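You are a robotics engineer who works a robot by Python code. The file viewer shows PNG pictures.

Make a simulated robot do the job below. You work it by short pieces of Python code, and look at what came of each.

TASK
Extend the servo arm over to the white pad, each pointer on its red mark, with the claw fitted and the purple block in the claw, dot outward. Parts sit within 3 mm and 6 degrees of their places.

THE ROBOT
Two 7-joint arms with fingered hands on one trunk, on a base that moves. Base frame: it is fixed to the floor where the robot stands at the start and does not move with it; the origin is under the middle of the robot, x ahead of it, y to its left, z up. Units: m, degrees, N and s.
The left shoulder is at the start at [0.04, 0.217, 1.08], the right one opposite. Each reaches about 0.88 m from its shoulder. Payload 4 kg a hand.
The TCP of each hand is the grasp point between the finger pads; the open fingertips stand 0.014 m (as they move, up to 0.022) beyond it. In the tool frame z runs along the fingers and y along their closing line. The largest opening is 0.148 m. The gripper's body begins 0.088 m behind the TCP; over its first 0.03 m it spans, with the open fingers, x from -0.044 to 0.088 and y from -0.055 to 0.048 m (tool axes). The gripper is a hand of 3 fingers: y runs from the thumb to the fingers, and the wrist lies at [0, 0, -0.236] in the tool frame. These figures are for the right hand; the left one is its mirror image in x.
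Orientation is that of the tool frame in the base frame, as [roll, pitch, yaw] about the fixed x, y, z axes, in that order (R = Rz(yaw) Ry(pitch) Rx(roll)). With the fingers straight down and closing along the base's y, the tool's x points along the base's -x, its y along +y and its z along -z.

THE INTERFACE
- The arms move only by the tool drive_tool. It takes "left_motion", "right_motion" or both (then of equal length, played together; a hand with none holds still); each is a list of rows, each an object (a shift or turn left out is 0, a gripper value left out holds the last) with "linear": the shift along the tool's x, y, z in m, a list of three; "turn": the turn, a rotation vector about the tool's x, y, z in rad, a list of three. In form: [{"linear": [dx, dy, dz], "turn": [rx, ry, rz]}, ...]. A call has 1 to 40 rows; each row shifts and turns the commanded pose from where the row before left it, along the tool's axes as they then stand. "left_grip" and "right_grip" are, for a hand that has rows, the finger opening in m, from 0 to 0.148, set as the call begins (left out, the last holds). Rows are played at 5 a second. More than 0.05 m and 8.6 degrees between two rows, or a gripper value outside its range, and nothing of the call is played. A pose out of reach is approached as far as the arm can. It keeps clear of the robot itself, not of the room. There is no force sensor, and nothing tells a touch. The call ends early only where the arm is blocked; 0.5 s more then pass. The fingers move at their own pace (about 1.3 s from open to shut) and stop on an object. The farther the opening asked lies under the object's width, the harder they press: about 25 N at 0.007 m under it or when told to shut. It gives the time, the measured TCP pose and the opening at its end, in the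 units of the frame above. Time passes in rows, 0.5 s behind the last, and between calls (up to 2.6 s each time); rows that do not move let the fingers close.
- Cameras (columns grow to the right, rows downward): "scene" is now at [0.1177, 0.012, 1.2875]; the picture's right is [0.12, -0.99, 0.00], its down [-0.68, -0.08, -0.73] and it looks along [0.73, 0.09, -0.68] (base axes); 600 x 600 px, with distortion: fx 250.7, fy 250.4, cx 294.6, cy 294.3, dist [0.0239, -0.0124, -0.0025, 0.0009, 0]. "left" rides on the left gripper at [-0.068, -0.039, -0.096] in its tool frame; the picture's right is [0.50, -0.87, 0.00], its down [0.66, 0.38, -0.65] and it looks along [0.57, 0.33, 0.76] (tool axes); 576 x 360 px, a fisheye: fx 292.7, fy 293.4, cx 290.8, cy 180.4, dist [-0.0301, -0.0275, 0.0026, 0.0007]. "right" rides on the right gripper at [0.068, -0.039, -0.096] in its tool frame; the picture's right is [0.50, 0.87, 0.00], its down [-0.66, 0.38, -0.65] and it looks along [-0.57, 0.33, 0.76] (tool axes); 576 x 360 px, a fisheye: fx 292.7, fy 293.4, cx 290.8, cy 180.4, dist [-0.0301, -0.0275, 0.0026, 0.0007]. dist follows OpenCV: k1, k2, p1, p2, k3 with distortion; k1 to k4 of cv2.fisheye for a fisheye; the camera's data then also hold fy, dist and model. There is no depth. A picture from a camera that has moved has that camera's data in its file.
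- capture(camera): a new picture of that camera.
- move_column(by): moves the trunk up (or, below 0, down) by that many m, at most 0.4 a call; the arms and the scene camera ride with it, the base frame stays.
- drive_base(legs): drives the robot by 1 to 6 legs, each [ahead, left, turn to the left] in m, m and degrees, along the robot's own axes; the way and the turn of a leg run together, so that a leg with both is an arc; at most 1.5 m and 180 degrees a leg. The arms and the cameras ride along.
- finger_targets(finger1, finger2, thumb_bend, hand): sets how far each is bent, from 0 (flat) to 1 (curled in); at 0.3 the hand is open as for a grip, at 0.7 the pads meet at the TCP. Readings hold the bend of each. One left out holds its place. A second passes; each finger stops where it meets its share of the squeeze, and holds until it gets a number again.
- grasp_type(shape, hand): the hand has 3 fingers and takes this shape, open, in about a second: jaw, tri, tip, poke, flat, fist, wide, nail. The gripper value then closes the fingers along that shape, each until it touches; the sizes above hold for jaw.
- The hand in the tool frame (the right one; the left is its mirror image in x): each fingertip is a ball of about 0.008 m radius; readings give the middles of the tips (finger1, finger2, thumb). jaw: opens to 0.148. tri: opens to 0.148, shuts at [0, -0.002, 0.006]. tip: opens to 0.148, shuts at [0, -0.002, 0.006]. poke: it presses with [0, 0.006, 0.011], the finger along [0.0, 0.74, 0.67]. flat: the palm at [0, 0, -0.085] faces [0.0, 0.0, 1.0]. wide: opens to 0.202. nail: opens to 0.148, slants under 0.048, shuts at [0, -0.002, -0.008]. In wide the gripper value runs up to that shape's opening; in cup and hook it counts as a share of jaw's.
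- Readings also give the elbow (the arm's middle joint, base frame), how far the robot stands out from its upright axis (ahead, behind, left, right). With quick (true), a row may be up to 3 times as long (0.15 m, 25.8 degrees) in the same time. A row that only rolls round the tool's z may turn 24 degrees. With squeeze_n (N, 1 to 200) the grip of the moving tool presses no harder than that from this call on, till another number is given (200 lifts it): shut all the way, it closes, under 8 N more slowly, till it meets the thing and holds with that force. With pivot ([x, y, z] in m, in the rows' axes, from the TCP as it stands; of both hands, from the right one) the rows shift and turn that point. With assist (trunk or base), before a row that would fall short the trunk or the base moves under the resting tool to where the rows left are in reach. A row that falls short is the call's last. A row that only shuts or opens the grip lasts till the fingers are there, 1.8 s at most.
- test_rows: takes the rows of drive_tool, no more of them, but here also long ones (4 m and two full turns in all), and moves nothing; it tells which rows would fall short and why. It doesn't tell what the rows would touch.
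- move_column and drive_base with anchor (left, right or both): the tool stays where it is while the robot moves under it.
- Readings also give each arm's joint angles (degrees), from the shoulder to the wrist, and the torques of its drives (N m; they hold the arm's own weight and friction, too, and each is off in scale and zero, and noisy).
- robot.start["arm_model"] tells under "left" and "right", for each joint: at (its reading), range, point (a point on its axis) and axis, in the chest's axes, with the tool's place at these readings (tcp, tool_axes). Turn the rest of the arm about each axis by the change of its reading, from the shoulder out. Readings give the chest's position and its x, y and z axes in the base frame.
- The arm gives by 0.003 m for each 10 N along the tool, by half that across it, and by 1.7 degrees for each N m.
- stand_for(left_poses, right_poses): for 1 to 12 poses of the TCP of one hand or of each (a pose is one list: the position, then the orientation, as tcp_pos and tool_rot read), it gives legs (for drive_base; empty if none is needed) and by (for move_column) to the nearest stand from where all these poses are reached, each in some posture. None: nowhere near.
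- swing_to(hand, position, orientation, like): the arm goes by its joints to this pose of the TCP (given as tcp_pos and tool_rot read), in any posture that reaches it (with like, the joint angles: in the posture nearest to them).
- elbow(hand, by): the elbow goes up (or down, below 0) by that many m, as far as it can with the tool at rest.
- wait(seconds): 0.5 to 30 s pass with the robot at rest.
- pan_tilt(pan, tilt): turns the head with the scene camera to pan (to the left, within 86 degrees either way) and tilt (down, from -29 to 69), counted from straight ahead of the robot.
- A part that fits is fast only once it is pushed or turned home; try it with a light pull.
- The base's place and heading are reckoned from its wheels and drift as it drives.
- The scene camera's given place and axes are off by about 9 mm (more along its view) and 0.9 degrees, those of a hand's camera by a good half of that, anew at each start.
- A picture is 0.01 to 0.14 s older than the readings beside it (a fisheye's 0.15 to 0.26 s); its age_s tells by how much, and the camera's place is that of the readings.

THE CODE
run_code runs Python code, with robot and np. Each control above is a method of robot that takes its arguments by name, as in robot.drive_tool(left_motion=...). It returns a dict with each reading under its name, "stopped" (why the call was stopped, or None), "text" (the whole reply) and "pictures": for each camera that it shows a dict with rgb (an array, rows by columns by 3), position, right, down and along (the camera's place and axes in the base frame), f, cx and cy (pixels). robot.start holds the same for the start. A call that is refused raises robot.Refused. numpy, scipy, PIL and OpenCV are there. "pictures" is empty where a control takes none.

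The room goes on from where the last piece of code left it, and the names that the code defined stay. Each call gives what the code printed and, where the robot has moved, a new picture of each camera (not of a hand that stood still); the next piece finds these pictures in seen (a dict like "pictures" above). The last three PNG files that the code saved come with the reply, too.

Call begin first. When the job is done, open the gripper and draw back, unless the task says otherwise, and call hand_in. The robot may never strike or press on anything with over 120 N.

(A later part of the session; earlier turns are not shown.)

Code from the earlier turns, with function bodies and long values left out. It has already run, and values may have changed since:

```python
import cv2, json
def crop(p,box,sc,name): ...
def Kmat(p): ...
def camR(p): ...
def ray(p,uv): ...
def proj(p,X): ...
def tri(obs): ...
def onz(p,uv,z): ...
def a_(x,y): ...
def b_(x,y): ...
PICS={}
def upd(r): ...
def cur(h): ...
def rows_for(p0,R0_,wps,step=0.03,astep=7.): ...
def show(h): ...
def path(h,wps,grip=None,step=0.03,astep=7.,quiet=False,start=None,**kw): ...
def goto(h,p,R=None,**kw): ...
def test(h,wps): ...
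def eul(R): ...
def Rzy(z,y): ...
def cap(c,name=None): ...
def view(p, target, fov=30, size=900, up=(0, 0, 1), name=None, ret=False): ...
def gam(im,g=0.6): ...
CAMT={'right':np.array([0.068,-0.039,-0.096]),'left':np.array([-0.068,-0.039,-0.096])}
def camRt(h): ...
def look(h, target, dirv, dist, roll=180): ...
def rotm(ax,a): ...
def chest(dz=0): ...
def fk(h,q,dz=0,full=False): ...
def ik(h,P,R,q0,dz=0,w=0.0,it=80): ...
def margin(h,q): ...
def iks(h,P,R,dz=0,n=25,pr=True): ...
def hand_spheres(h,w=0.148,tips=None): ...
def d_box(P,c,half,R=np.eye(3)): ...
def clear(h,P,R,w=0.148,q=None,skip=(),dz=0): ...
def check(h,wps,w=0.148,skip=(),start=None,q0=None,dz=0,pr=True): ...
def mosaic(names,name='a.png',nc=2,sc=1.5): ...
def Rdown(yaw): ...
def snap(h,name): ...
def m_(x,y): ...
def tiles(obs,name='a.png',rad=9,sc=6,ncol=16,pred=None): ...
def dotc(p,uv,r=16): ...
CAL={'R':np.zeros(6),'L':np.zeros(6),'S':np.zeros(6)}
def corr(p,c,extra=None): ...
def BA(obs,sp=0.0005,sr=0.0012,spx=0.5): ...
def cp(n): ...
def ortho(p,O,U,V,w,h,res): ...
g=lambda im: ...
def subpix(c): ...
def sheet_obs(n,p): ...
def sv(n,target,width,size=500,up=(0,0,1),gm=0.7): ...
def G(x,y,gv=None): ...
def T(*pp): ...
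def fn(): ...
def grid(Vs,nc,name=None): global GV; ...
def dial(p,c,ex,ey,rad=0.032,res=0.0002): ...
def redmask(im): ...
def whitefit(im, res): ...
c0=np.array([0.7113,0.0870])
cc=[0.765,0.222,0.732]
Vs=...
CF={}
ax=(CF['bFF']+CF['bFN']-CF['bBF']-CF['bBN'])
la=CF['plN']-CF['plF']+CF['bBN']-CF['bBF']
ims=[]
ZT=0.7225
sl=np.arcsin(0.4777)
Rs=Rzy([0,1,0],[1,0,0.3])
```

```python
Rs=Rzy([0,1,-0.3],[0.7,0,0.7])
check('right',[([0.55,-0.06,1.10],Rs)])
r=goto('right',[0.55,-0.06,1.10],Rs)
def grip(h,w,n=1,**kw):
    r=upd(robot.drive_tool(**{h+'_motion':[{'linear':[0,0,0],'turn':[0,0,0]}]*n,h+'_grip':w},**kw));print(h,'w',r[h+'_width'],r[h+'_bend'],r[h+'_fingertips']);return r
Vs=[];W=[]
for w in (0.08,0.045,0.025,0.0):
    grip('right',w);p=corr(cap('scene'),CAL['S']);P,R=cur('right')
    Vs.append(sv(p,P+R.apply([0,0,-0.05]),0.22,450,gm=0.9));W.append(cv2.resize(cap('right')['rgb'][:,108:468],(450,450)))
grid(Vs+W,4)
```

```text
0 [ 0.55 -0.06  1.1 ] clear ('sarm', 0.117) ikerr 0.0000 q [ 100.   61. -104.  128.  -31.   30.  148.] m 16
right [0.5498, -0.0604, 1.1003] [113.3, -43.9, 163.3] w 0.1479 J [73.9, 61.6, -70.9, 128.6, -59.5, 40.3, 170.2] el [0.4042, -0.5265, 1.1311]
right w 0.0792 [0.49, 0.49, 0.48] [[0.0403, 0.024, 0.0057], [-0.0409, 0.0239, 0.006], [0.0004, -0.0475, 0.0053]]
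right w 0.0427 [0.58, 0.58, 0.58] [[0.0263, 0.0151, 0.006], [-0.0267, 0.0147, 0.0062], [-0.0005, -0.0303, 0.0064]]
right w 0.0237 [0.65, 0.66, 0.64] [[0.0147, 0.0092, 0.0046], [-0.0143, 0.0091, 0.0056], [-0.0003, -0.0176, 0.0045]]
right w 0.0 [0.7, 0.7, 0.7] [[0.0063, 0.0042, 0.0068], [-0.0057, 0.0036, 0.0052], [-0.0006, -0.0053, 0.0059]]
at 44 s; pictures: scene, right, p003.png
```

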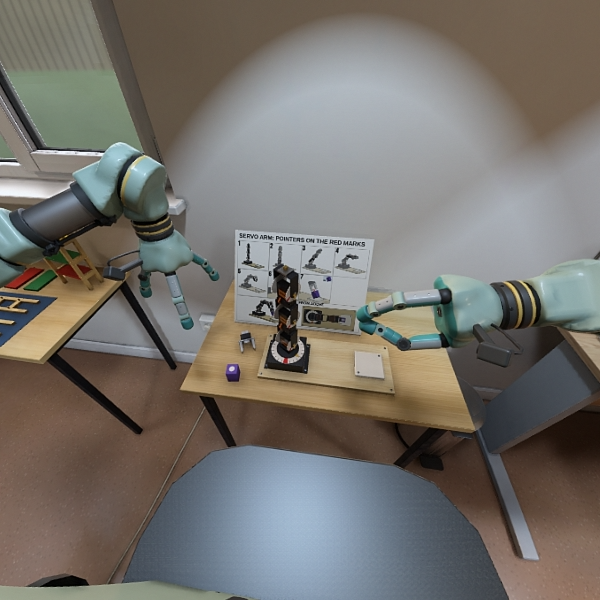

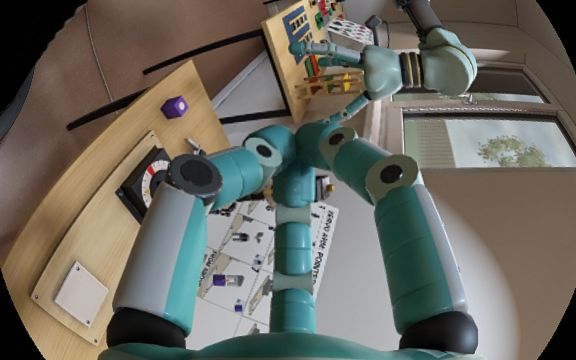

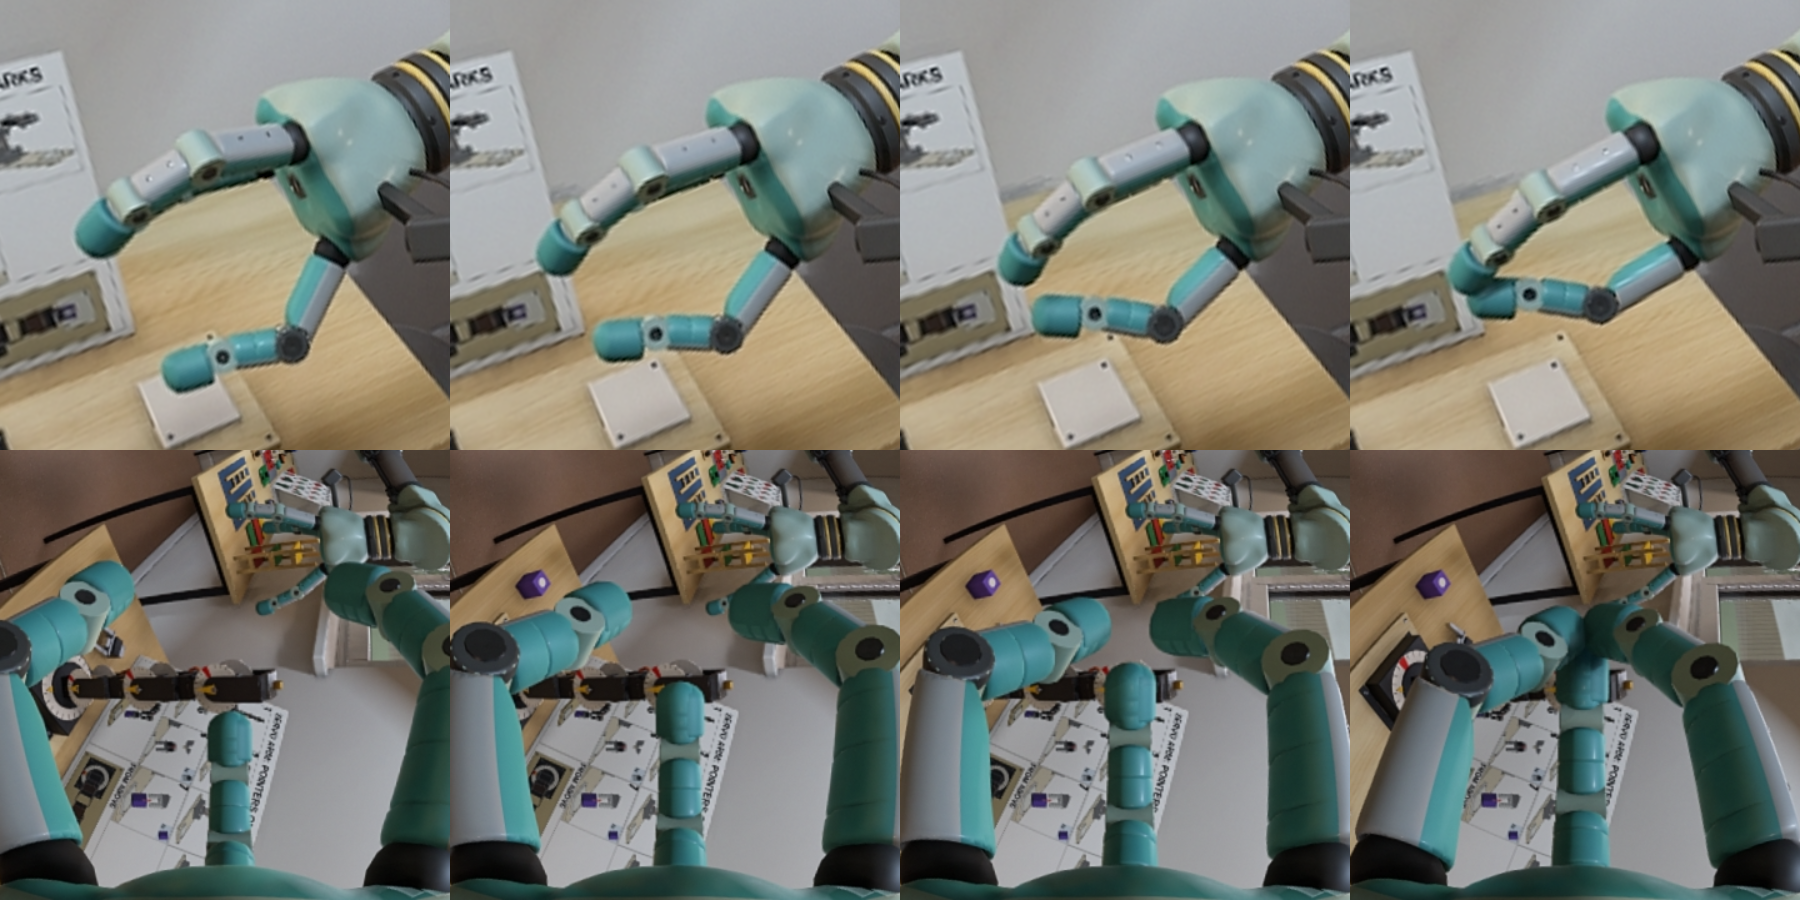

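```python
def hand_spheres(h,w=0.148,tips=None):
    r=w/2+0.008;S=[]
    for an in (30,150,-90):
        d=np.array([np.cos(np.radians(an)),np.sin(np.radians(an)),0]);b=np.array([0.033,-0.092]);t=np.array([r,0.006])
        L=np.linalg.norm(t-b);e=(t-b)/L;hh=np.sqrt(max(0.0565**2-(L/2)**2,0));kn=(b+t)/2+hh*np.array([e[1],-e[0]])
        for u in np.linspace(0,1,5):q=b+(kn-b)*u;S.append(np.r_[d[:2]*q[0],q[1],0.011])
        for u in np.linspace(0,1,6)[1:]:q=kn+(t-kn)*u;S.append(np.r_[d[:2]*q[0],q[1],0.0085])
    sx=1 if h=='right' else -1
    S+= [np.r_[0,0,-0.125,0.046],np.r_[0,0,-0.16,0.04],np.r_[0,0,-0.2,0.042],np.r_[0,0,-0.24,0.055],np.r_[CAMT[h]+[sx*0.004,-0.002,-0.01],0.024]]
    return np.array(S)
def settle(h,P,R,tol=0.0007,n=2,**kw):
    for i in range(n):
        p,Rc=cur(h)
        if np.linalg.norm(p-P)<tol and np.degrees((Rc.inv()*R).magnitude())<0.35:break
        r=goto(h,P,R,quiet=True,**kw)
    show(h)
Rg=Rdown(235+12)
r=goto('right',[0.58,-0.14,1.02],look('right',[0.71,0.087,0.92],[0.5,0.82,-0.25],0.3,-125)[1],grip=0.148)
wp=[([0.66,0.28,1.13],Rdown(200)),([*c0,1.12],Rg)]
check('left',wp+[([*c0,1.049],Rg),([*c0,1.049],Rdown(235+12-56))],w=0.1,skip=('sarm',))
r=path('left',wp,grip=0.11)
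p=snap('left','L4');grid([sv(corr(p,CAL['L']),[*c0,1.045],0.10,700,up=(1,0,0))],1)
```

```text
right [0.5808, -0.1403, 1.0197] [123.3, -9.2, -179.3] w 0.147 J [72.1, 62.6, -71.2, 113.8, -69.6, 69.3, 113.6] el [0.3966, -0.5258, 1.1256]
0 [0.66 0.28 1.13] clear ('sheet', 0.229) ikerr 0.0000 q [ 122.   45. -105.   92. -109.  121.  114.] m 42
1 [0.711 0.087 1.12 ] clear ('sheet', 0.235) ikerr 0.0028 q [ 110.   19.  -91.   75. -116.  124.  171.] m 1
2 [0.711 0.087 1.049] clear ('sheet', 0.201) ikerr 0.0043 q [  95.   20.  -78.   82. -135.  131.  171.] m 1
3 [0.711 0.087 1.049] clear ('sheet', 0.19) ikerr 0.0000 q [ 109.   20. -101.   82. -106.  107.  126.] m 43
left [0.7115, 0.0863, 1.121] [-179.5, -0.2, 67.3] w 0.1094 J [101.1, 17.5, -73.6, 76.6, -142.2, 145.9, 160.4] el [0.5581, 0.2995, 1.2534]
at 49 s; pictures: scene, right, left, p004.png
```

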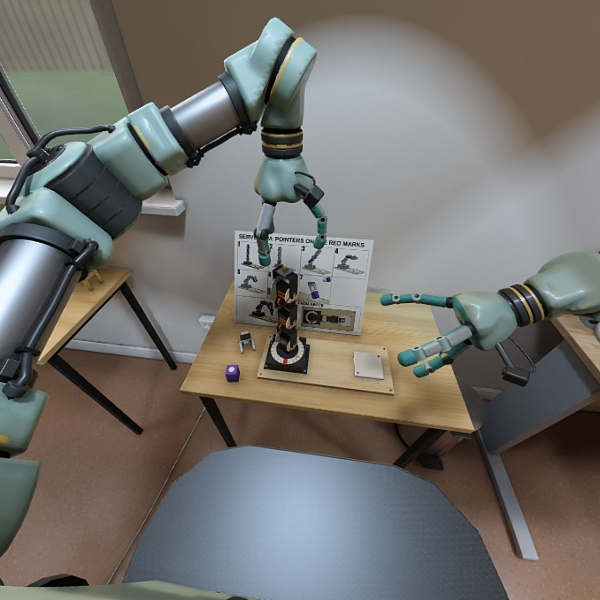

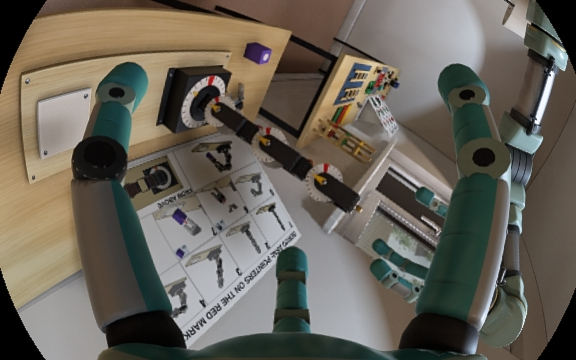

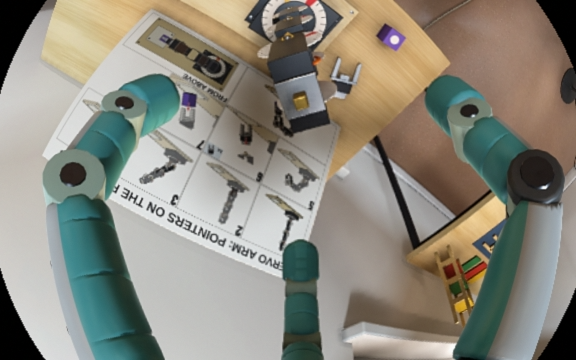

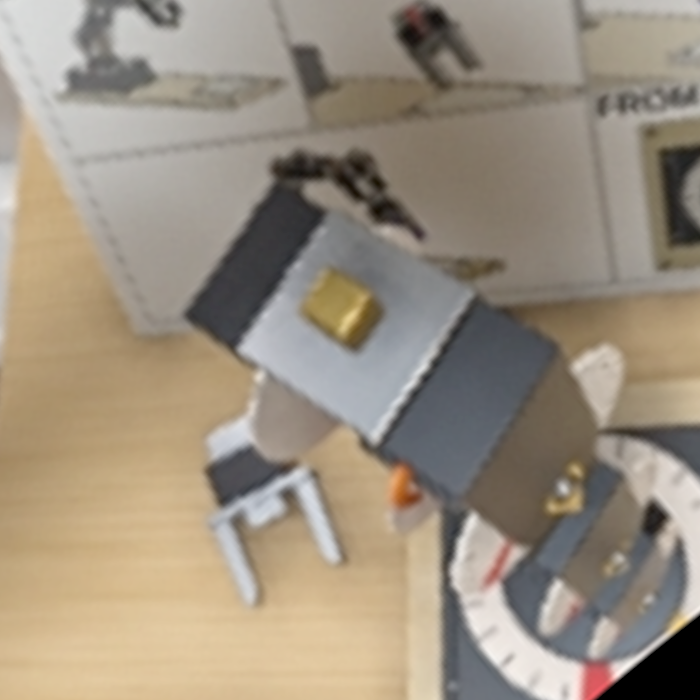

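```python
SA=dict(c=np.array([0.7113,0.0867]),z1=0.8177,L1=0.095,L2=0.091,top=0.0437,pl=0.0467,peg=0.057,hw=0.0248,dn=0.021)
def frames(q,SA=SA):
    # q: yaw of the pointer side normal n (deg), shoulder, elbow, wrist; frame axes: x=n, y=u (lean direction), z=along link
    Rb=rotm([0,0,1],np.radians(q[0]));o=np.r_[SA['c'],SA['z1']];out=[(o.copy(),Rb)];R=Rb
    for i,L in enumerate([SA['L1'],SA['L2'],0]):
        R=R@rotm([1,0,0],-np.radians(q[1+i]));out.append((o.copy(),R));o=o+R[:,2]*L
    return out
def box_edges(c,half,o=np.zeros(3),R=np.eye(3)):
    E=[]
    for a in range(3):
        for s1 in (-1,1):
            for s2 in (-1,1):
                v=np.zeros(3);v[(a+1)%3]=s1;v[(a+2)%3]=s2;v0=v.copy();v0[a]=-1;v1=v.copy();v1[a]=1
                E.append(np.array([o+R@(np.array(c)+v0*half),o+R@(np.array(c)+v1*half)]))
    return E
def circ(c,ex,ey,r,n=40):
    t=np.linspace(0,2*np.pi,n);return np.array(c)+r*(np.cos(t)[:,None]*ex+np.sin(t)[:,None]*ey)
def arm_wire(q,SA=SA):
    Fs=frames(q,SA);E=[]
    for i in (1,2,3):
        o,R=Fs[i];E+=box_edges([0,0,SA['top']/2],np.array([SA['hw'],0.012,SA['top']/2]),o,R)
        E.append(circ(o+R[:,0]*SA['dn'],R[:,1],R[:,2],0.025));E.append(np.array([o+R[:,0]*0.026,o+R[:,0]*0.026-R[:,2]*0.022]))
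    o,R=Fs[3];E+=box_edges([0,0,(SA['pl']+SA['top'])/2],np.array([0.013,0.013,(SA['pl']-SA['top'])/2]),o,R);E+=box_edges([0,0,(SA['pl']+SA['peg'])/2],np.array([0.004,0.004,(SA['peg']-SA['pl'])/2]),o,R)
    return E
def draw(V,E,col=(0,255,0)):
    im=V['rgb']=np.ascontiguousarray(V['rgb'])
    for e in E:
        uv=proj(V,e);cv2.polylines(im,[(uv*16).astype(np.int32)],False,col,1,cv2.LINE_AA,4)
    return V
def cc_(p,c): return corr(p,CAL[c])
PICS['R9']=cap('right')
Q=[-125,0,0,0]
grid([draw(sv(n,[*c0,1.04],0.07,600,up=up),arm_wire(Q)) for n,up in (('L4',(1,0,0)),('R9',(0,0,1)),('R3',(0,0,1)))],3)
```

```text
at 49 s; pictures: p005.png
```

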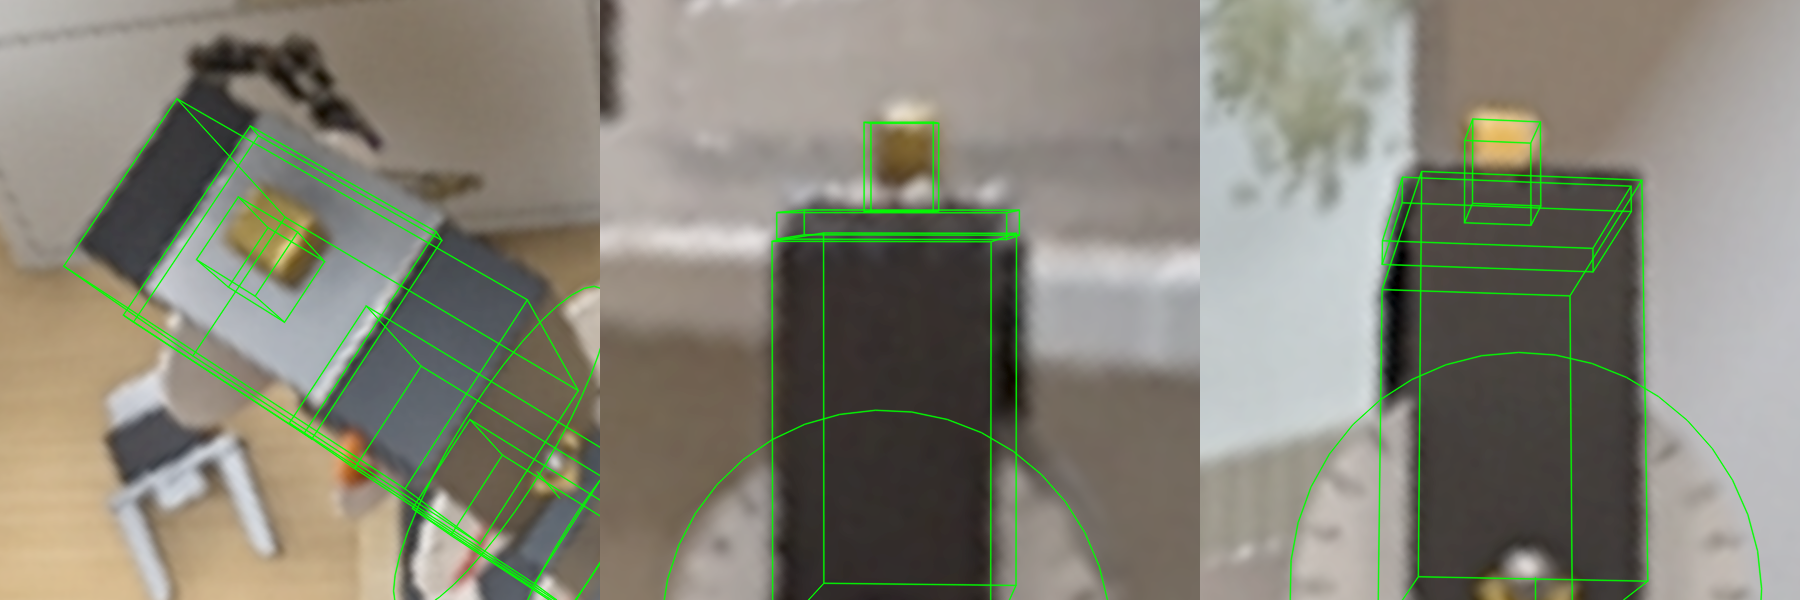

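```python
SA.update(pl=0.049,peg=0.059)
Pg=np.array([0.7118,0.0864,1.049])
r=goto('left',Pg,Rg,grip=0.085,step=0.015);settle('left',Pg,Rg)
p0=cap('left','L5')
r=grip('left',0.0,n=8,squeeze_n=12);show('left');print(r['left_joint torques'])
p1=cap('left','L6');PICS['R10']=cap('right')
grid([sv('L5',[*c0,1.04],0.12,550,up=(0,0,1)),sv('L6',[*c0,1.04],0.12,550,up=(0,0,1)),draw(sv('R10',[*c0,0.95],0.28,550),arm_wire(Q))],3)
```

```text
left [0.7119, 0.0873, 1.0485] [179.8, 0.0, 67.1] w 0.0848 J [91.4, 19.5, -71.2, 83.5, -145.3, 140.2, 166.9] el [0.5612, 0.3103, 1.1973]
left [0.7115, 0.0857, 1.049] [-179.8, 0.2, 67.0] w 0.0848 J [91.6, 19.2, -71.4, 82.7, -144.9, 140.4, 166.5] el [0.5633, 0.3093, 1.1982]
left w 0.0303 [0.66, 0.6, 0.63] [[-0.0149, 0.0097, 0.0035], [0.0249, 0.013, 0.0042], [-0.0002, -0.0173, 0.0051]]
left [0.7143, 0.0888, 1.0447] [-179.8, 0.0, 67.3] w 0.0303 J [91.4, 19.3, -71.5, 83.1, -145.4, 140.2, 166.8] el [0.5632, 0.3097, 1.1961]
[23.29, -3.38, 8.66, 1.61, 1.31, 0.92, 0.19]
at 55 s; pictures: scene, left, p006.png
```

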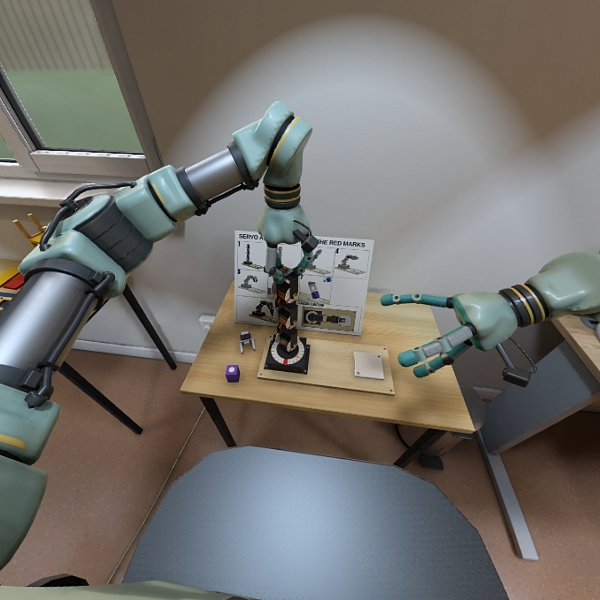

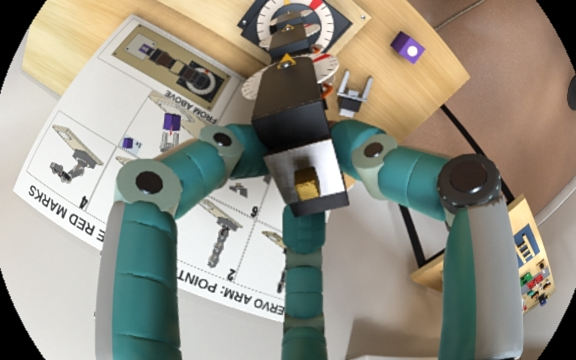

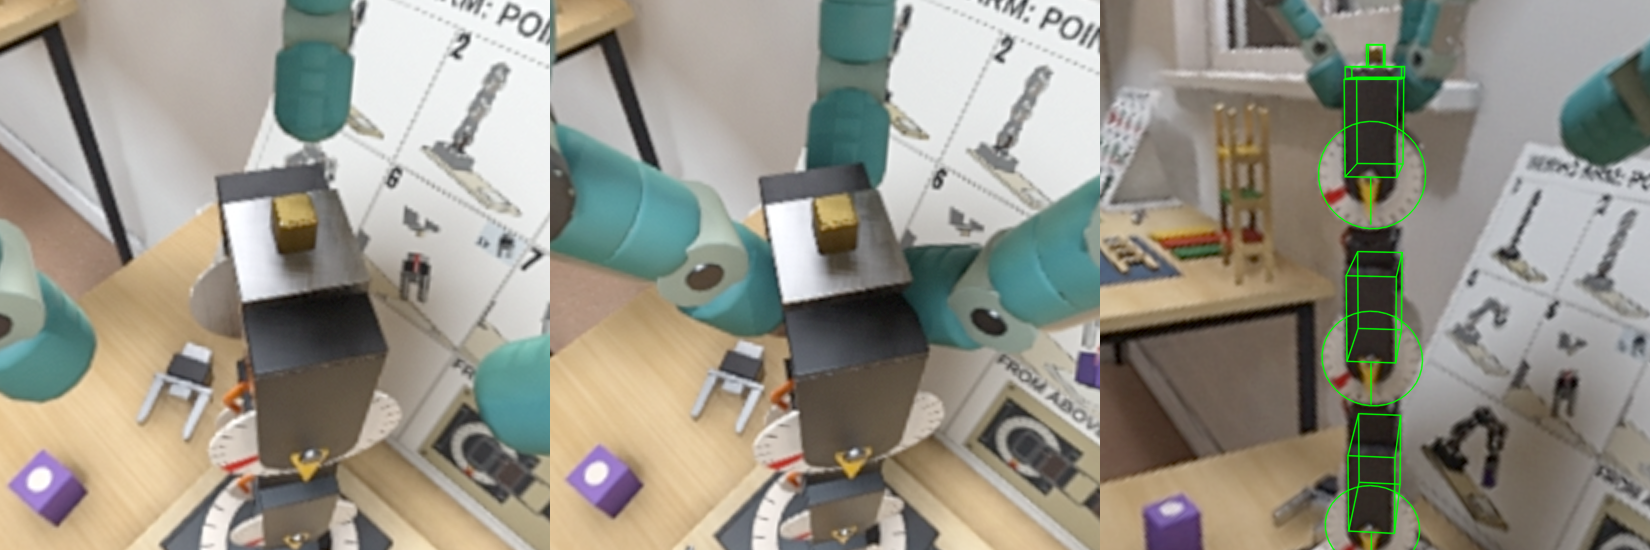

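```python
def rel(h,lin=(0,0,0),turn=(0,0,0),n=1,**kw):
    r=upd(robot.drive_tool(**{h+'_motion':[{'linear':[float(x)/n for x in lin],'turn':[float(np.radians(x))/n for x in turn]}]*n},**kw));show(h);return r
def yellowmask(im):
    f=im.astype(float);return (f[...,2]<0.5*f[...,0])&(f[...,1]>0.66*f[...,0])&(f[...,0]>90)
def basedial(p,z=0.7700):
    im=dial(p,np.r_[SA['c'],z],np.array([0,-1.,0]),np.array([-1.,0,0]),0.056,0.00025).copy();n=im.shape[0]//2
    yy,xx=np.nonzero(yellowmask(im));rr=np.hypot(xx-n,yy-n)*0.00025;m=(rr>0.031)&(rr<0.043)&(yy>n)
    an=np.degrees(np.arctan2(xx[m]-n,yy[m]-n));print('base pointer',np.median(an) if len(an) else None,len(an));return im
r=rel('left',turn=(0,0,20),n=7);print(r['left_joint torques'],r['left_fingertips'])
pr=cc_(cap('right'),'R');ps=cc_(cap('scene'),'S')
grid([basedial(pr),basedial(ps),draw(sv(pr,[*c0,0.92],0.32,448),arm_wire([-145,0,0,0]))],3)
```

```text
left [0.7144, 0.0889, 1.0442] [-179.8, 0.0, 47.8] w 0.0302 J [93.0, 20.0, -74.3, 83.4, -140.5, 136.1, 150.5] el [0.5649, 0.3155, 1.206]
[24.69, -2.79, 8.72, 1.8, 1.83, 1.27, 0.08] [[-0.016, 0.0097, 0.0059], [0.0249, 0.013, 0.0042], [-0.0002, -0.0173, 0.0051]]
base pointer 33.006651276413024 211
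base pointer 35.74631534366752 16
at 57 s; pictures: scene, left, p007.png
```

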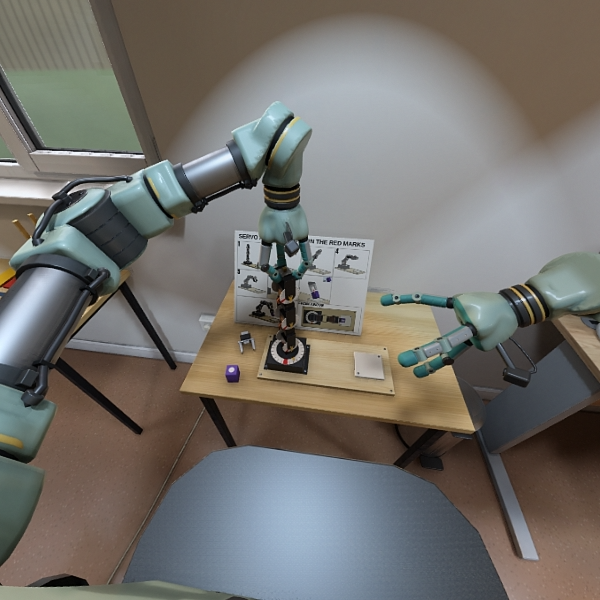

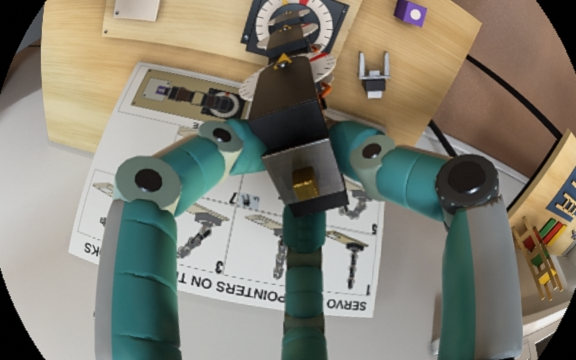

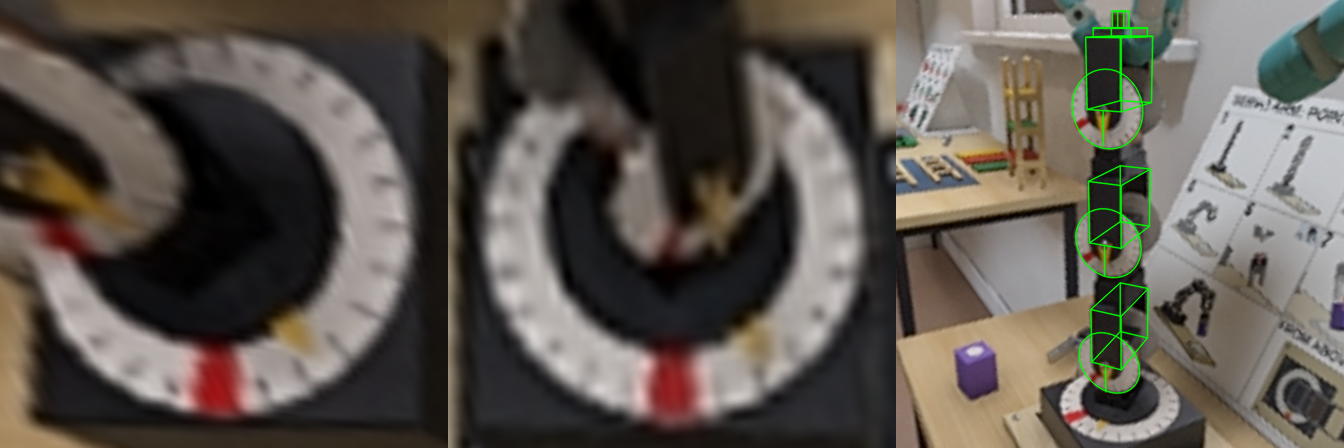

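```python
r=rel('left',turn=(0,0,35),n=12);print(r['left_joint torques'],r['left_fingertips'])
pr=cc_(cap('right'),'R');ps=cc_(cap('scene'),'S');pl=cc_(cap('left'),'L')
grid([basedial(pr),basedial(ps),basedial(pl),draw(sv(pr,[*c0,0.92],0.32,448),arm_wire([-180,0,0,0]))],4)
```

```text
left [0.716, 0.0865, 1.0445] [-179.7, 0.0, 12.3] w 0.0301 J [96.1, 20.5, -79.7, 83.3, -132.6, 129.2, 119.6] el [0.5601, 0.3149, 1.2217]
[24.96, -1.75, 8.55, 0.57, 1.56, 1.71, 0.14] [[-0.0158, 0.009, 0.0046], [0.0241, 0.0132, 0.0055], [-0.0004, -0.0169, 0.0049]]
base pointer -5.635940698293445 543
base pointer -1.3803763156907987 604
base pointer -1.263672551658268 473
at 60 s; pictures: scene, left, p008.png
```

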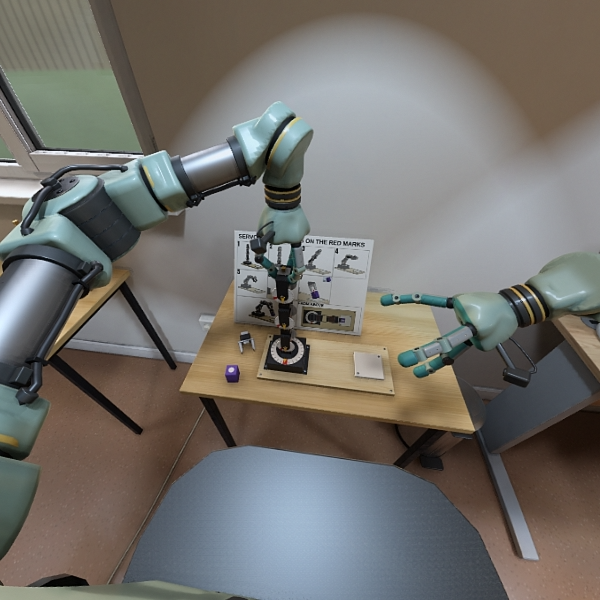

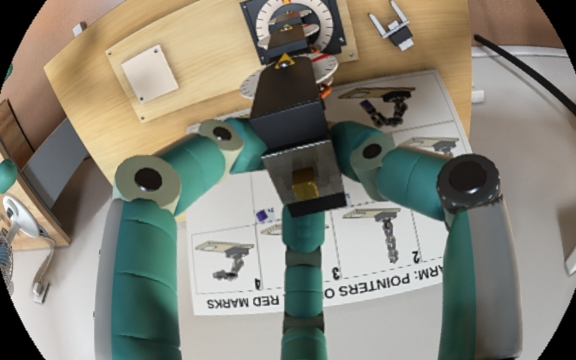

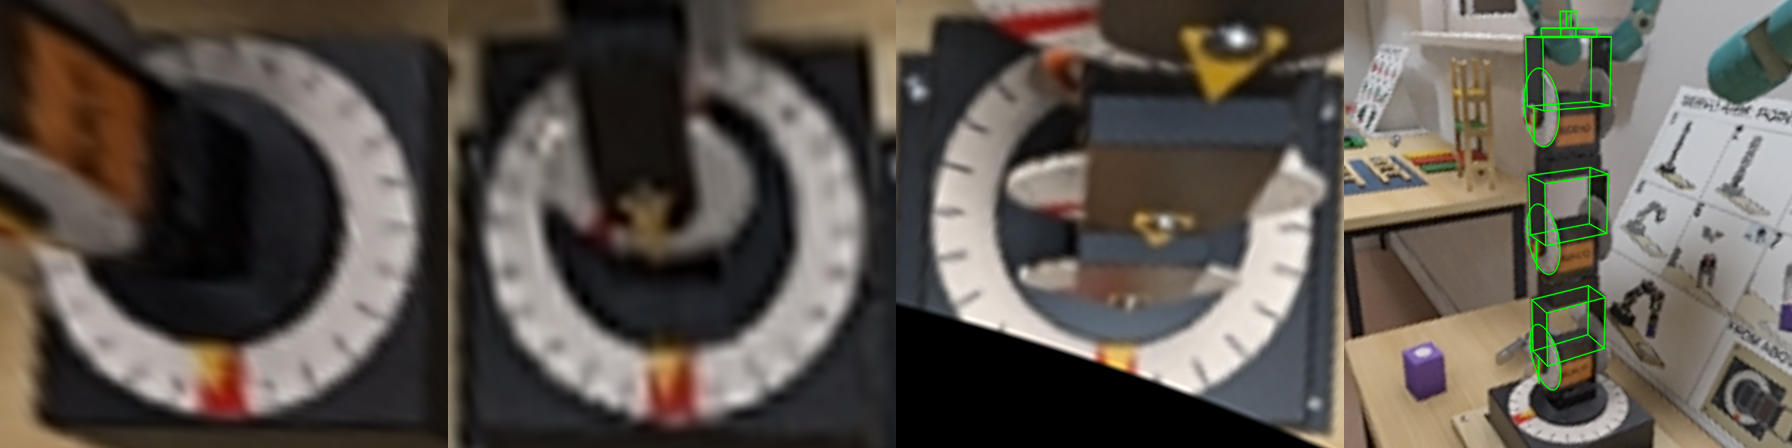

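```python
r=grip('left',0.10,n=6);show('left')
r=rel('left',lin=(0,0,-0.07),n=4)
Q=[-180.6,0,0,0];QT=[-180.6,37,48,60]
def g3(q,h,s=0.029,u=0.0,back=0.0,n=0.0):
    # chuck on link 3 from its back: tool z along +u, thumb toward the link's tip
    o,R=frames(q)[3];Rt=Rzy(R[:,1],-R[:,2])
    return o+R[:,2]*s+R[:,1]*(u-0.006-back)+R[:,0]*n,Rt
wp=[([0.70,0.20,1.12],Rzy([0,-0.7,-0.7],[-0.7,0.5,-0.5])),g3(Q,'left',back=0.06),g3(Q,'left'),g3([Q[0],37,0,0],'left'),g3([Q[0],37,48,0],'left'),g3([Q[0],37,48,30],'left')]
check('left',wp,w=0.1,skip=('sarm',))
for w_ in wp[1:]:print(w_[0]);iks('left',*w_)
```

```text
left w 0.1003 [0.43, 0.43, 0.43] [[-0.0499, 0.0278, 0.0061], [0.0501, 0.0288, 0.0057], [0.0002, -0.0571, 0.0057]]
left [0.7119, 0.0862, 1.0498] [-179.7, 0.4, 12.0] w 0.1003 J [96.5, 20.2, -79.9, 82.7, -132.0, 129.7, 118.7] el [0.5606, 0.3153, 1.2246]
left [0.7108, 0.0852, 1.1184] [-179.7, 0.4, 12.0] w 0.1003 J [105.3, 18.4, -81.7, 76.7, -128.4, 134.7, 112.7] el [0.5514, 0.3032, 1.2755]
0 [0.7  0.2  1.12] clear ('sheet', 0.23) ikerr 0.0000 q [ 96.  52. -79.  83. -80.  96. -41.] m 61
1 [0.712 0.153 1.033] clear ('sheet', 0.163) ikerr 0.0000 q [  53.   45.  -51.   74.  -53.   85. -111.] m 61
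2 [0.711 0.093 1.033] clear ('sheet', 0.163) ikerr 0.0000 q [  52.   40.  -49.   79.  -55.   75. -103.] m 63
3 [ 0.71  -0.038  0.993] clear ('sheet', 0.162) ikerr 0.0000 q [ 77.  29. -76.  88. -86.  63. -60.] m 52
4 [ 0.709 -0.089  0.91 ] clear ('sheet', 0.131) ikerr 0.0000 q [  93.   -2. -103.   66. -105.   89.  -51.] m 21
5 [ 0.709 -0.09   0.895] clear ('pad', 0.117) ikerr 0.0759 q [  88.  -22. -114.   26. -126.  122.  -79.] m 1
[0.712  0.1527 1.0327]
  q [  49.   42.  -41.   74.  -62.   89. -108.] margin 64 elbow [0.44 0.44 1.01]
  q [  89.   47. -118.   74. -137.  -82.   83.] margin 27 elbow [0.48 0.46 1.16]
  q [  42.   31.  -17.   74.  157. -103.  141.] margin 7 elbow [0.44 0.4  0.96]
[0.7114 0.0927 1.0327]
  q [  56.   42.  -57.   79.  -47.   72. -107.] margin 65 elbow [0.46 0.44 1.03]
  q [ 45.  33. -32.  79. -73.  85. -97.] margin 56 elbow [0.45 0.4  0.98]
  q [  90.   43. -120.   79. -136.  -71.   76.] margin 27 elbow [0.5  0.44 1.16]
  q [ 42.  28. -21.  79. 150. -92. 139.] margin 14 elbow [0.45 0.38 0.95]
[ 0.71   -0.0379  0.993 ]
  q [ 80.  30. -81.  88. -81.  59. -61.] margin 53 elbow [0.54 0.37 1.12]
  q [ 83.  30. -87.  88. 134. -55. 148.] margin 24 elbow [0.54 0.37 1.14]
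  q [  48.  -10.    2.   88.  161.  160. -122.] margin 3 elbow [0.5  0.15 0.96]
  q [ 115.   15. -145.   88. -142.  -39.   78.] margin 2 elbow [0.54 0.29 1.31]
[ 0.7095 -0.0895  0.91  ]
  q [  93.   -2. -102.   66. -107.   90.  -51.] margin 21 elbow [0.57 0.17 1.19]
  q [  74.   -4.  -66.   66.  110. -125. -164.] margin 8 elbow [0.56 0.16 1.09]
[ 0.7095 -0.0899  0.8947]
at 63 s; pictures: scene, left
```

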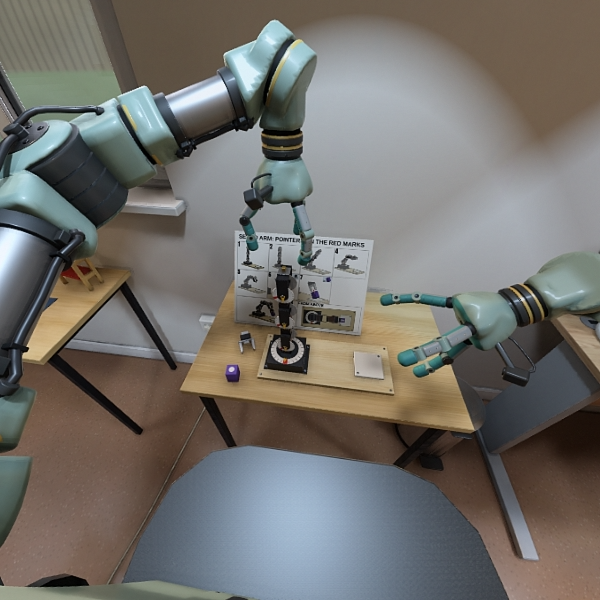

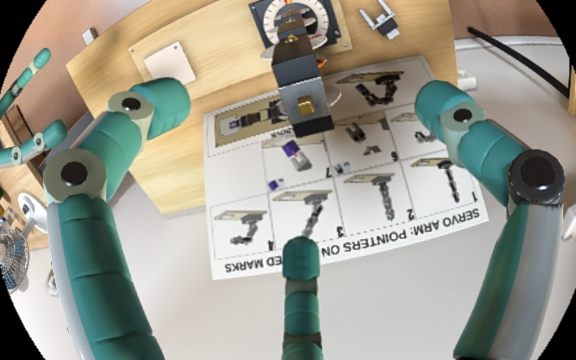

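```python
for az in (10,25):
  for roll in (-120,-90,-60,-30,0):
    d=[np.cos(np.radians(az)),np.sin(np.radians(az)),-0.1]
    P,R=look('right',[0.69,0.01,0.89],d,0.22,roll);print(az,roll,R.as_matrix()[:,2].round(2),end=' ');check('right',[(P,R)])
```

```text
10 -120 [ 0.63  0.67 -0.39] 0 [ 0.596 -0.007  0.9  ] clear ('table', 0.092) ikerr 0.0623 q [   3.   11.  -21.  137. -163.   82.  155.] m 1
10 -90 [ 0.65  0.76 -0.08] 0 [ 0.596 -0.007  0.9  ] clear ('sarm', 0.098) ikerr 0.0000 q [ 22.  42. -64. 127. -20. -27. 104.] m 17
10 -60 [0.7  0.68 0.24] 0 [ 0.596 -0.007  0.9  ] clear ('sarm', 0.096) ikerr 0.0000 q [ -3.  23. -36. 115.  -7.   7.  78.] m 29
10 -30 [0.76 0.45 0.47] 0 [ 0.596 -0.007  0.9  ] clear ('sarm', 0.077) ikerr 0.0000 q [ -6.  13. -37. 103.  12.  33.  62.] m 36
10 0 [0.82 0.14 0.55] 0 [ 0.596 -0.007  0.9  ] clear ('sarm', 0.053) ikerr 0.0000 q [ -3.   7. -46.  94.  27.  58.  54.] m 30
25 -120 [ 0.44  0.81 -0.39] 0 [ 0.603 -0.03   0.9  ] clear ('table', 0.092) ikerr 0.0000 q [  11.   24.  -20.  128. -144.   74.  147.] m 16
25 -90 [ 0.43  0.9  -0.08] 0 [ 0.603 -0.03   0.9  ] clear ('table', 0.101) ikerr 0.0000 q [ 32.  49. -67. 118. -24.   2. 103.] m 26
25 -60 [0.5  0.83 0.24] 0 [ 0.603 -0.03   0.9  ] clear ('table', 0.093) ikerr 0.0000 q [ 12.  38. -49. 108.  -2.  23.  82.] m 36
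25 -30 [0.61 0.63 0.47] 0 [ 0.603 -0.03   0.9  ] clear ('table', 0.073) ikerr 0.0000 q [  6.  28. -48. 100.  14.  40.  73.] m 44
25 0 [0.76 0.35 0.55] 0 [ 0.603 -0.03   0.9  ] clear ('table', 0.06) ikerr 0.0000 q [  2.  19. -50.  98.  30.  54.  70.] m 42
at 63 s; pictures: none, as the robot has not moved
```

```python
d=[np.cos(np.radians(14)),np.sin(np.radians(14)),-0.12]
RV=look('right',[0.69,-0.03,0.89],d,0.235,-80)
check('right',[RV]);r=goto('right',*RV)
r=path('left',wp[:2],grip=0.10);settle('left',*wp[1])
pr=cc_(snap('right','R11'),'R');pl=cc_(snap('left','L7'),'L')
grid([draw(sv(pr,[*c0,0.91],0.34,800),arm_wire(Q)),draw(sv(pl,[*c0,1.02],0.12,800),arm_wire(Q))],2)
```

```text
0 [ 0.583 -0.057  0.903] clear ('table', 0.117) ikerr 0.0000 q [  7.  45. -46. 124. -12.  -4.  92.] m 20
right [0.5849, -0.0551, 0.9045] [88.9, -41.9, 143.0] w 0.147 J [9.4, 46.9, -49.6, 125.5, -43.4, -6.8, 124.7] el [0.278, -0.4662, 0.9189]
left [0.7141, 0.1527, 1.0327] [-89.8, 0.0, 179.3] w 0.1003 J [49.2, 41.9, -40.6, 74.7, -61.5, 87.8, -107.0] el [0.4389, 0.4467, 1.0112]
left [0.7124, 0.1541, 1.0316] [-89.8, 0.0, 179.3] w 0.1003 J [48.9, 42.2, -40.5, 75.2, -61.4, 87.6, -106.8] el [0.4396, 0.4507, 1.0062]
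at 76 s; pictures: scene, right, left, p009.png
```

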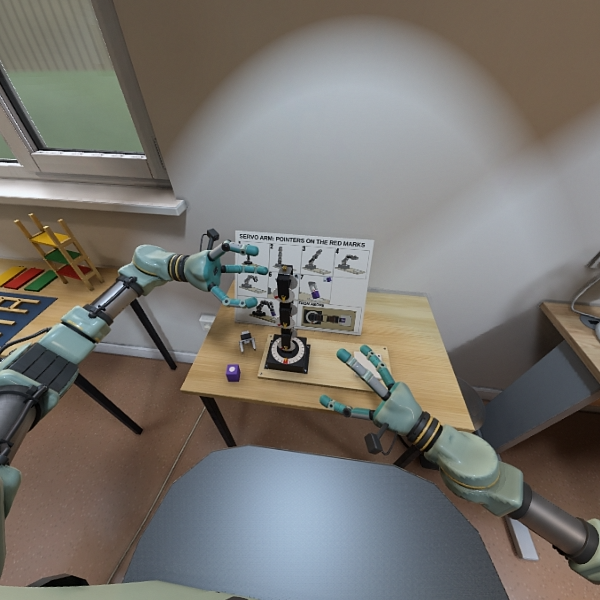

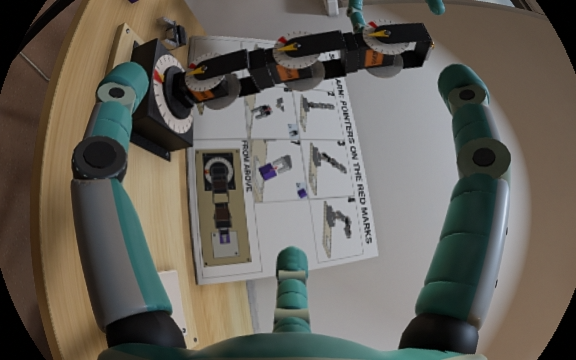

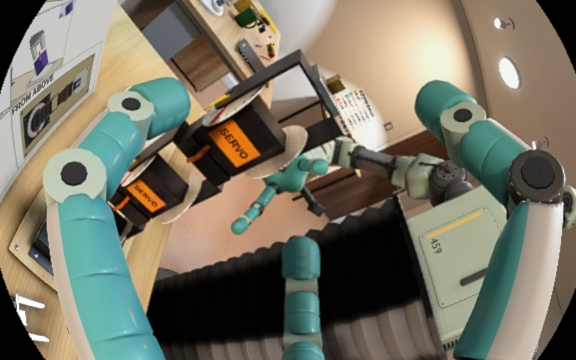

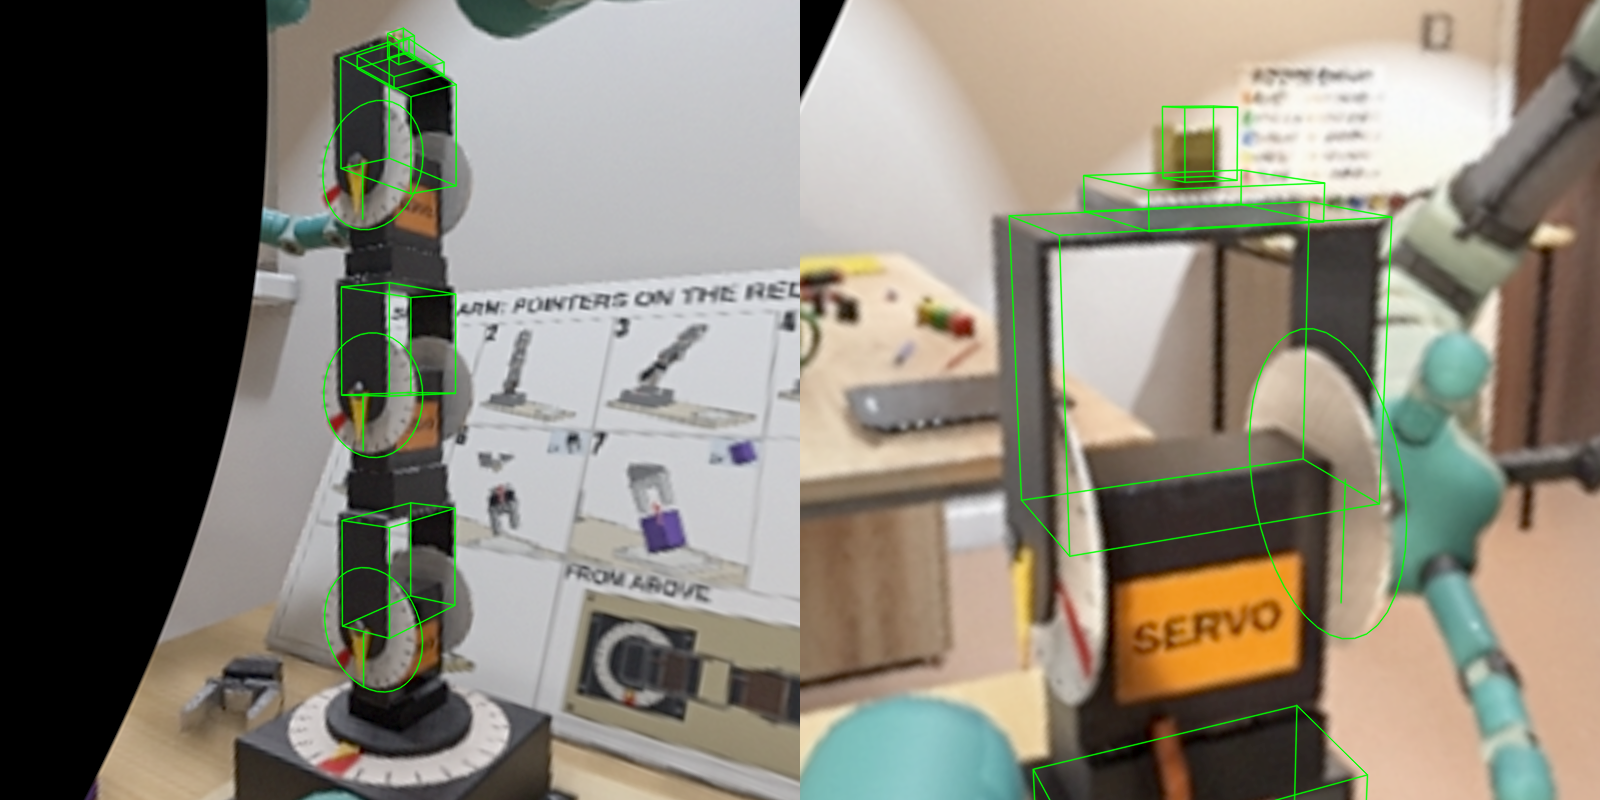

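```python
Pg,Rg=g3(Q,'left',s=0.029,n=-0.0008)
r=goto('left',Pg,Rg,step=0.015);settle('left',Pg,Rg,n=1)
r=grip('left',0.0,n=8,squeeze_n=18);show('left');print(r['left_joint torques'])
pr=cc_(cap('right'),'R');pl=cc_(cap('left'),'L')
grid([draw(sv(pr,[*c0,0.98],0.2,600),arm_wire(Q)),draw(sv(pl,[*c0,1.03],0.12,600),arm_wire(Q))],2)
```

```text
left [0.7119, 0.0909, 1.0345] [-90.2, 0.0, 179.3] w 0.1003 J [48.8, 37.6, -41.4, 81.0, -63.0, 77.7, -98.5] el [0.4518, 0.4247, 0.996]
left [0.7109, 0.0927, 1.033] [-90.2, 0.0, 179.3] w 0.1003 J [48.7, 37.8, -41.4, 80.7, -62.9, 78.1, -99.1] el [0.4478, 0.4237, 0.9966]
left w 0.054 [0.57, 0.56, 0.56] [[-0.0291, 0.0149, 0.0042], [0.0315, 0.016, 0.0043], [-0.0003, -0.0316, 0.0046]]
left [0.7105, 0.0939, 1.0348] [-90.0, 0.0, 179.5] w 0.054 J [48.5, 37.7, -41.2, 80.8, -62.7, 77.8, -98.9] el [0.4517, 0.4244, 0.9959]
[15.87, 4.25, 4.42, 2.19, -0.18, -0.01, 0.26]
at 82 s; pictures: scene, left, p010.png
```

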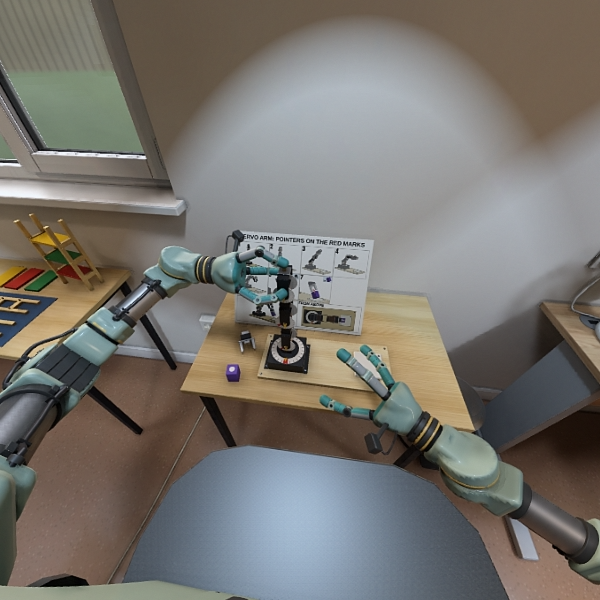

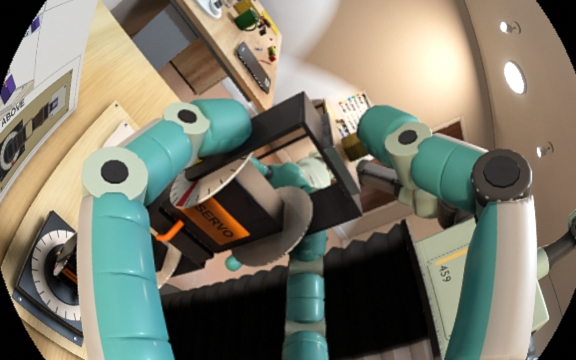

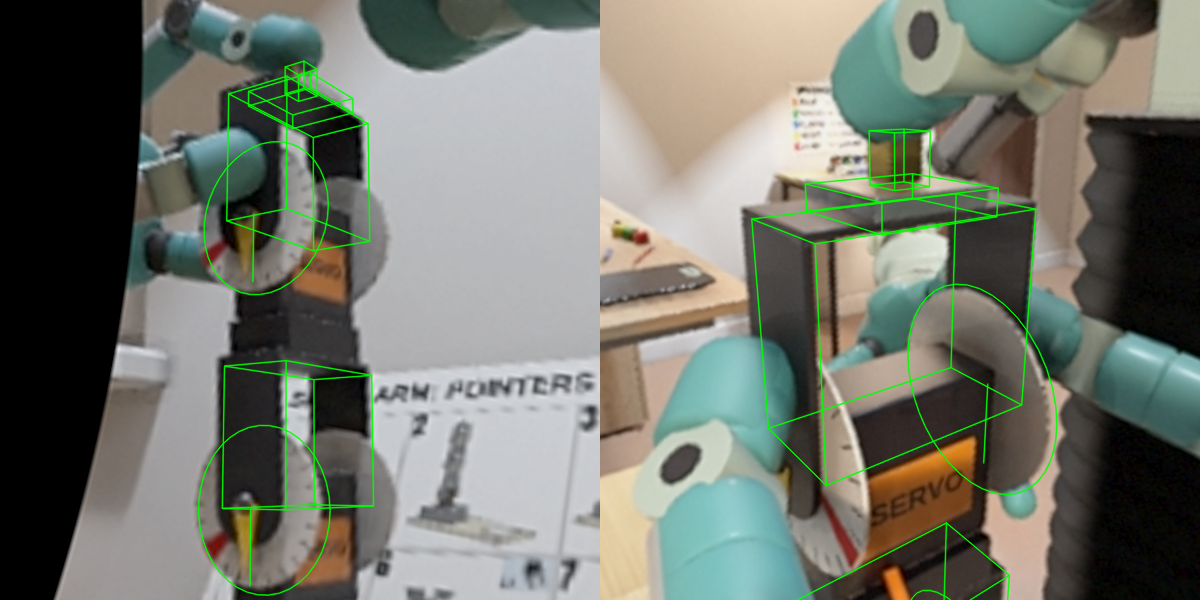

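```python
def hh(PL,RL,wl,PR,RR,wr):
    A=hand_spheres('left',wl);B=hand_spheres('right',wr);a=RL.apply(A[:,:3])+PL;b=RR.apply(B[:,:3])+PR
    return round(float((np.linalg.norm(a[:,None]-b[None],axis=2)-A[:,3][:,None]-B[:,3][None]).min()),3)
for q in ([0,0,0],[20,0,0],[37,0,0],[37,25,0],[37,48,0]):
    print(q,hh(*g3([Q[0]]+q,'left'),0.056,*cur('right'),0.148))
def jpath(h,gf,q0,q1,dstep=2.0,**kw):
    q0=np.array(q0,float);q1=np.array(q1,float);n=max(1,int(np.ceil(np.abs(q1-q0).max()/dstep)))
    return path(h,[gf(q0+(q1-q0)*(i+1)/n) for i in range(n)],start=gf(q0),**kw)
gl=lambda q:g3(q,'left',s=0.029)
Q1=[Q[0],12,0,0];r=jpath('left',gl,Q,Q1,1.5);print(r['left_joint torques'],r['left_fingertips'],gl(Q1)[0]);Q=Q1
pr=cc_(cap('right'),'R');pl=cc_(cap('left'),'L')
grid([draw(sv(pr,[0.71,0.05,0.92],0.32,700),arm_wire(Q))],1)
```

```text
[0, 0, 0] 0.154
[20, 0, 0] 0.111
[37, 0, 0] 0.086
[37, 25, 0] 0.055
[37, 48, 0] 0.025
left [0.7101, 0.0501, 1.0325] [-101.9, 0.3, 179.3] w 0.0537 J [55.7, 36.9, -48.6, 86.7, -72.3, 71.4, -84.7] el [0.4716, 0.4171, 1.0226]
[16.32, 1.29, 3.68, 1.69, -0.62, -0.21, 0.3] [[-0.0291, 0.0149, 0.0042], [0.0315, 0.016, 0.0043], [-0.0003, -0.0316, 0.0046]] [0.7109 0.0479 1.0292]
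at 84 s; pictures: scene, left, p011.png
```

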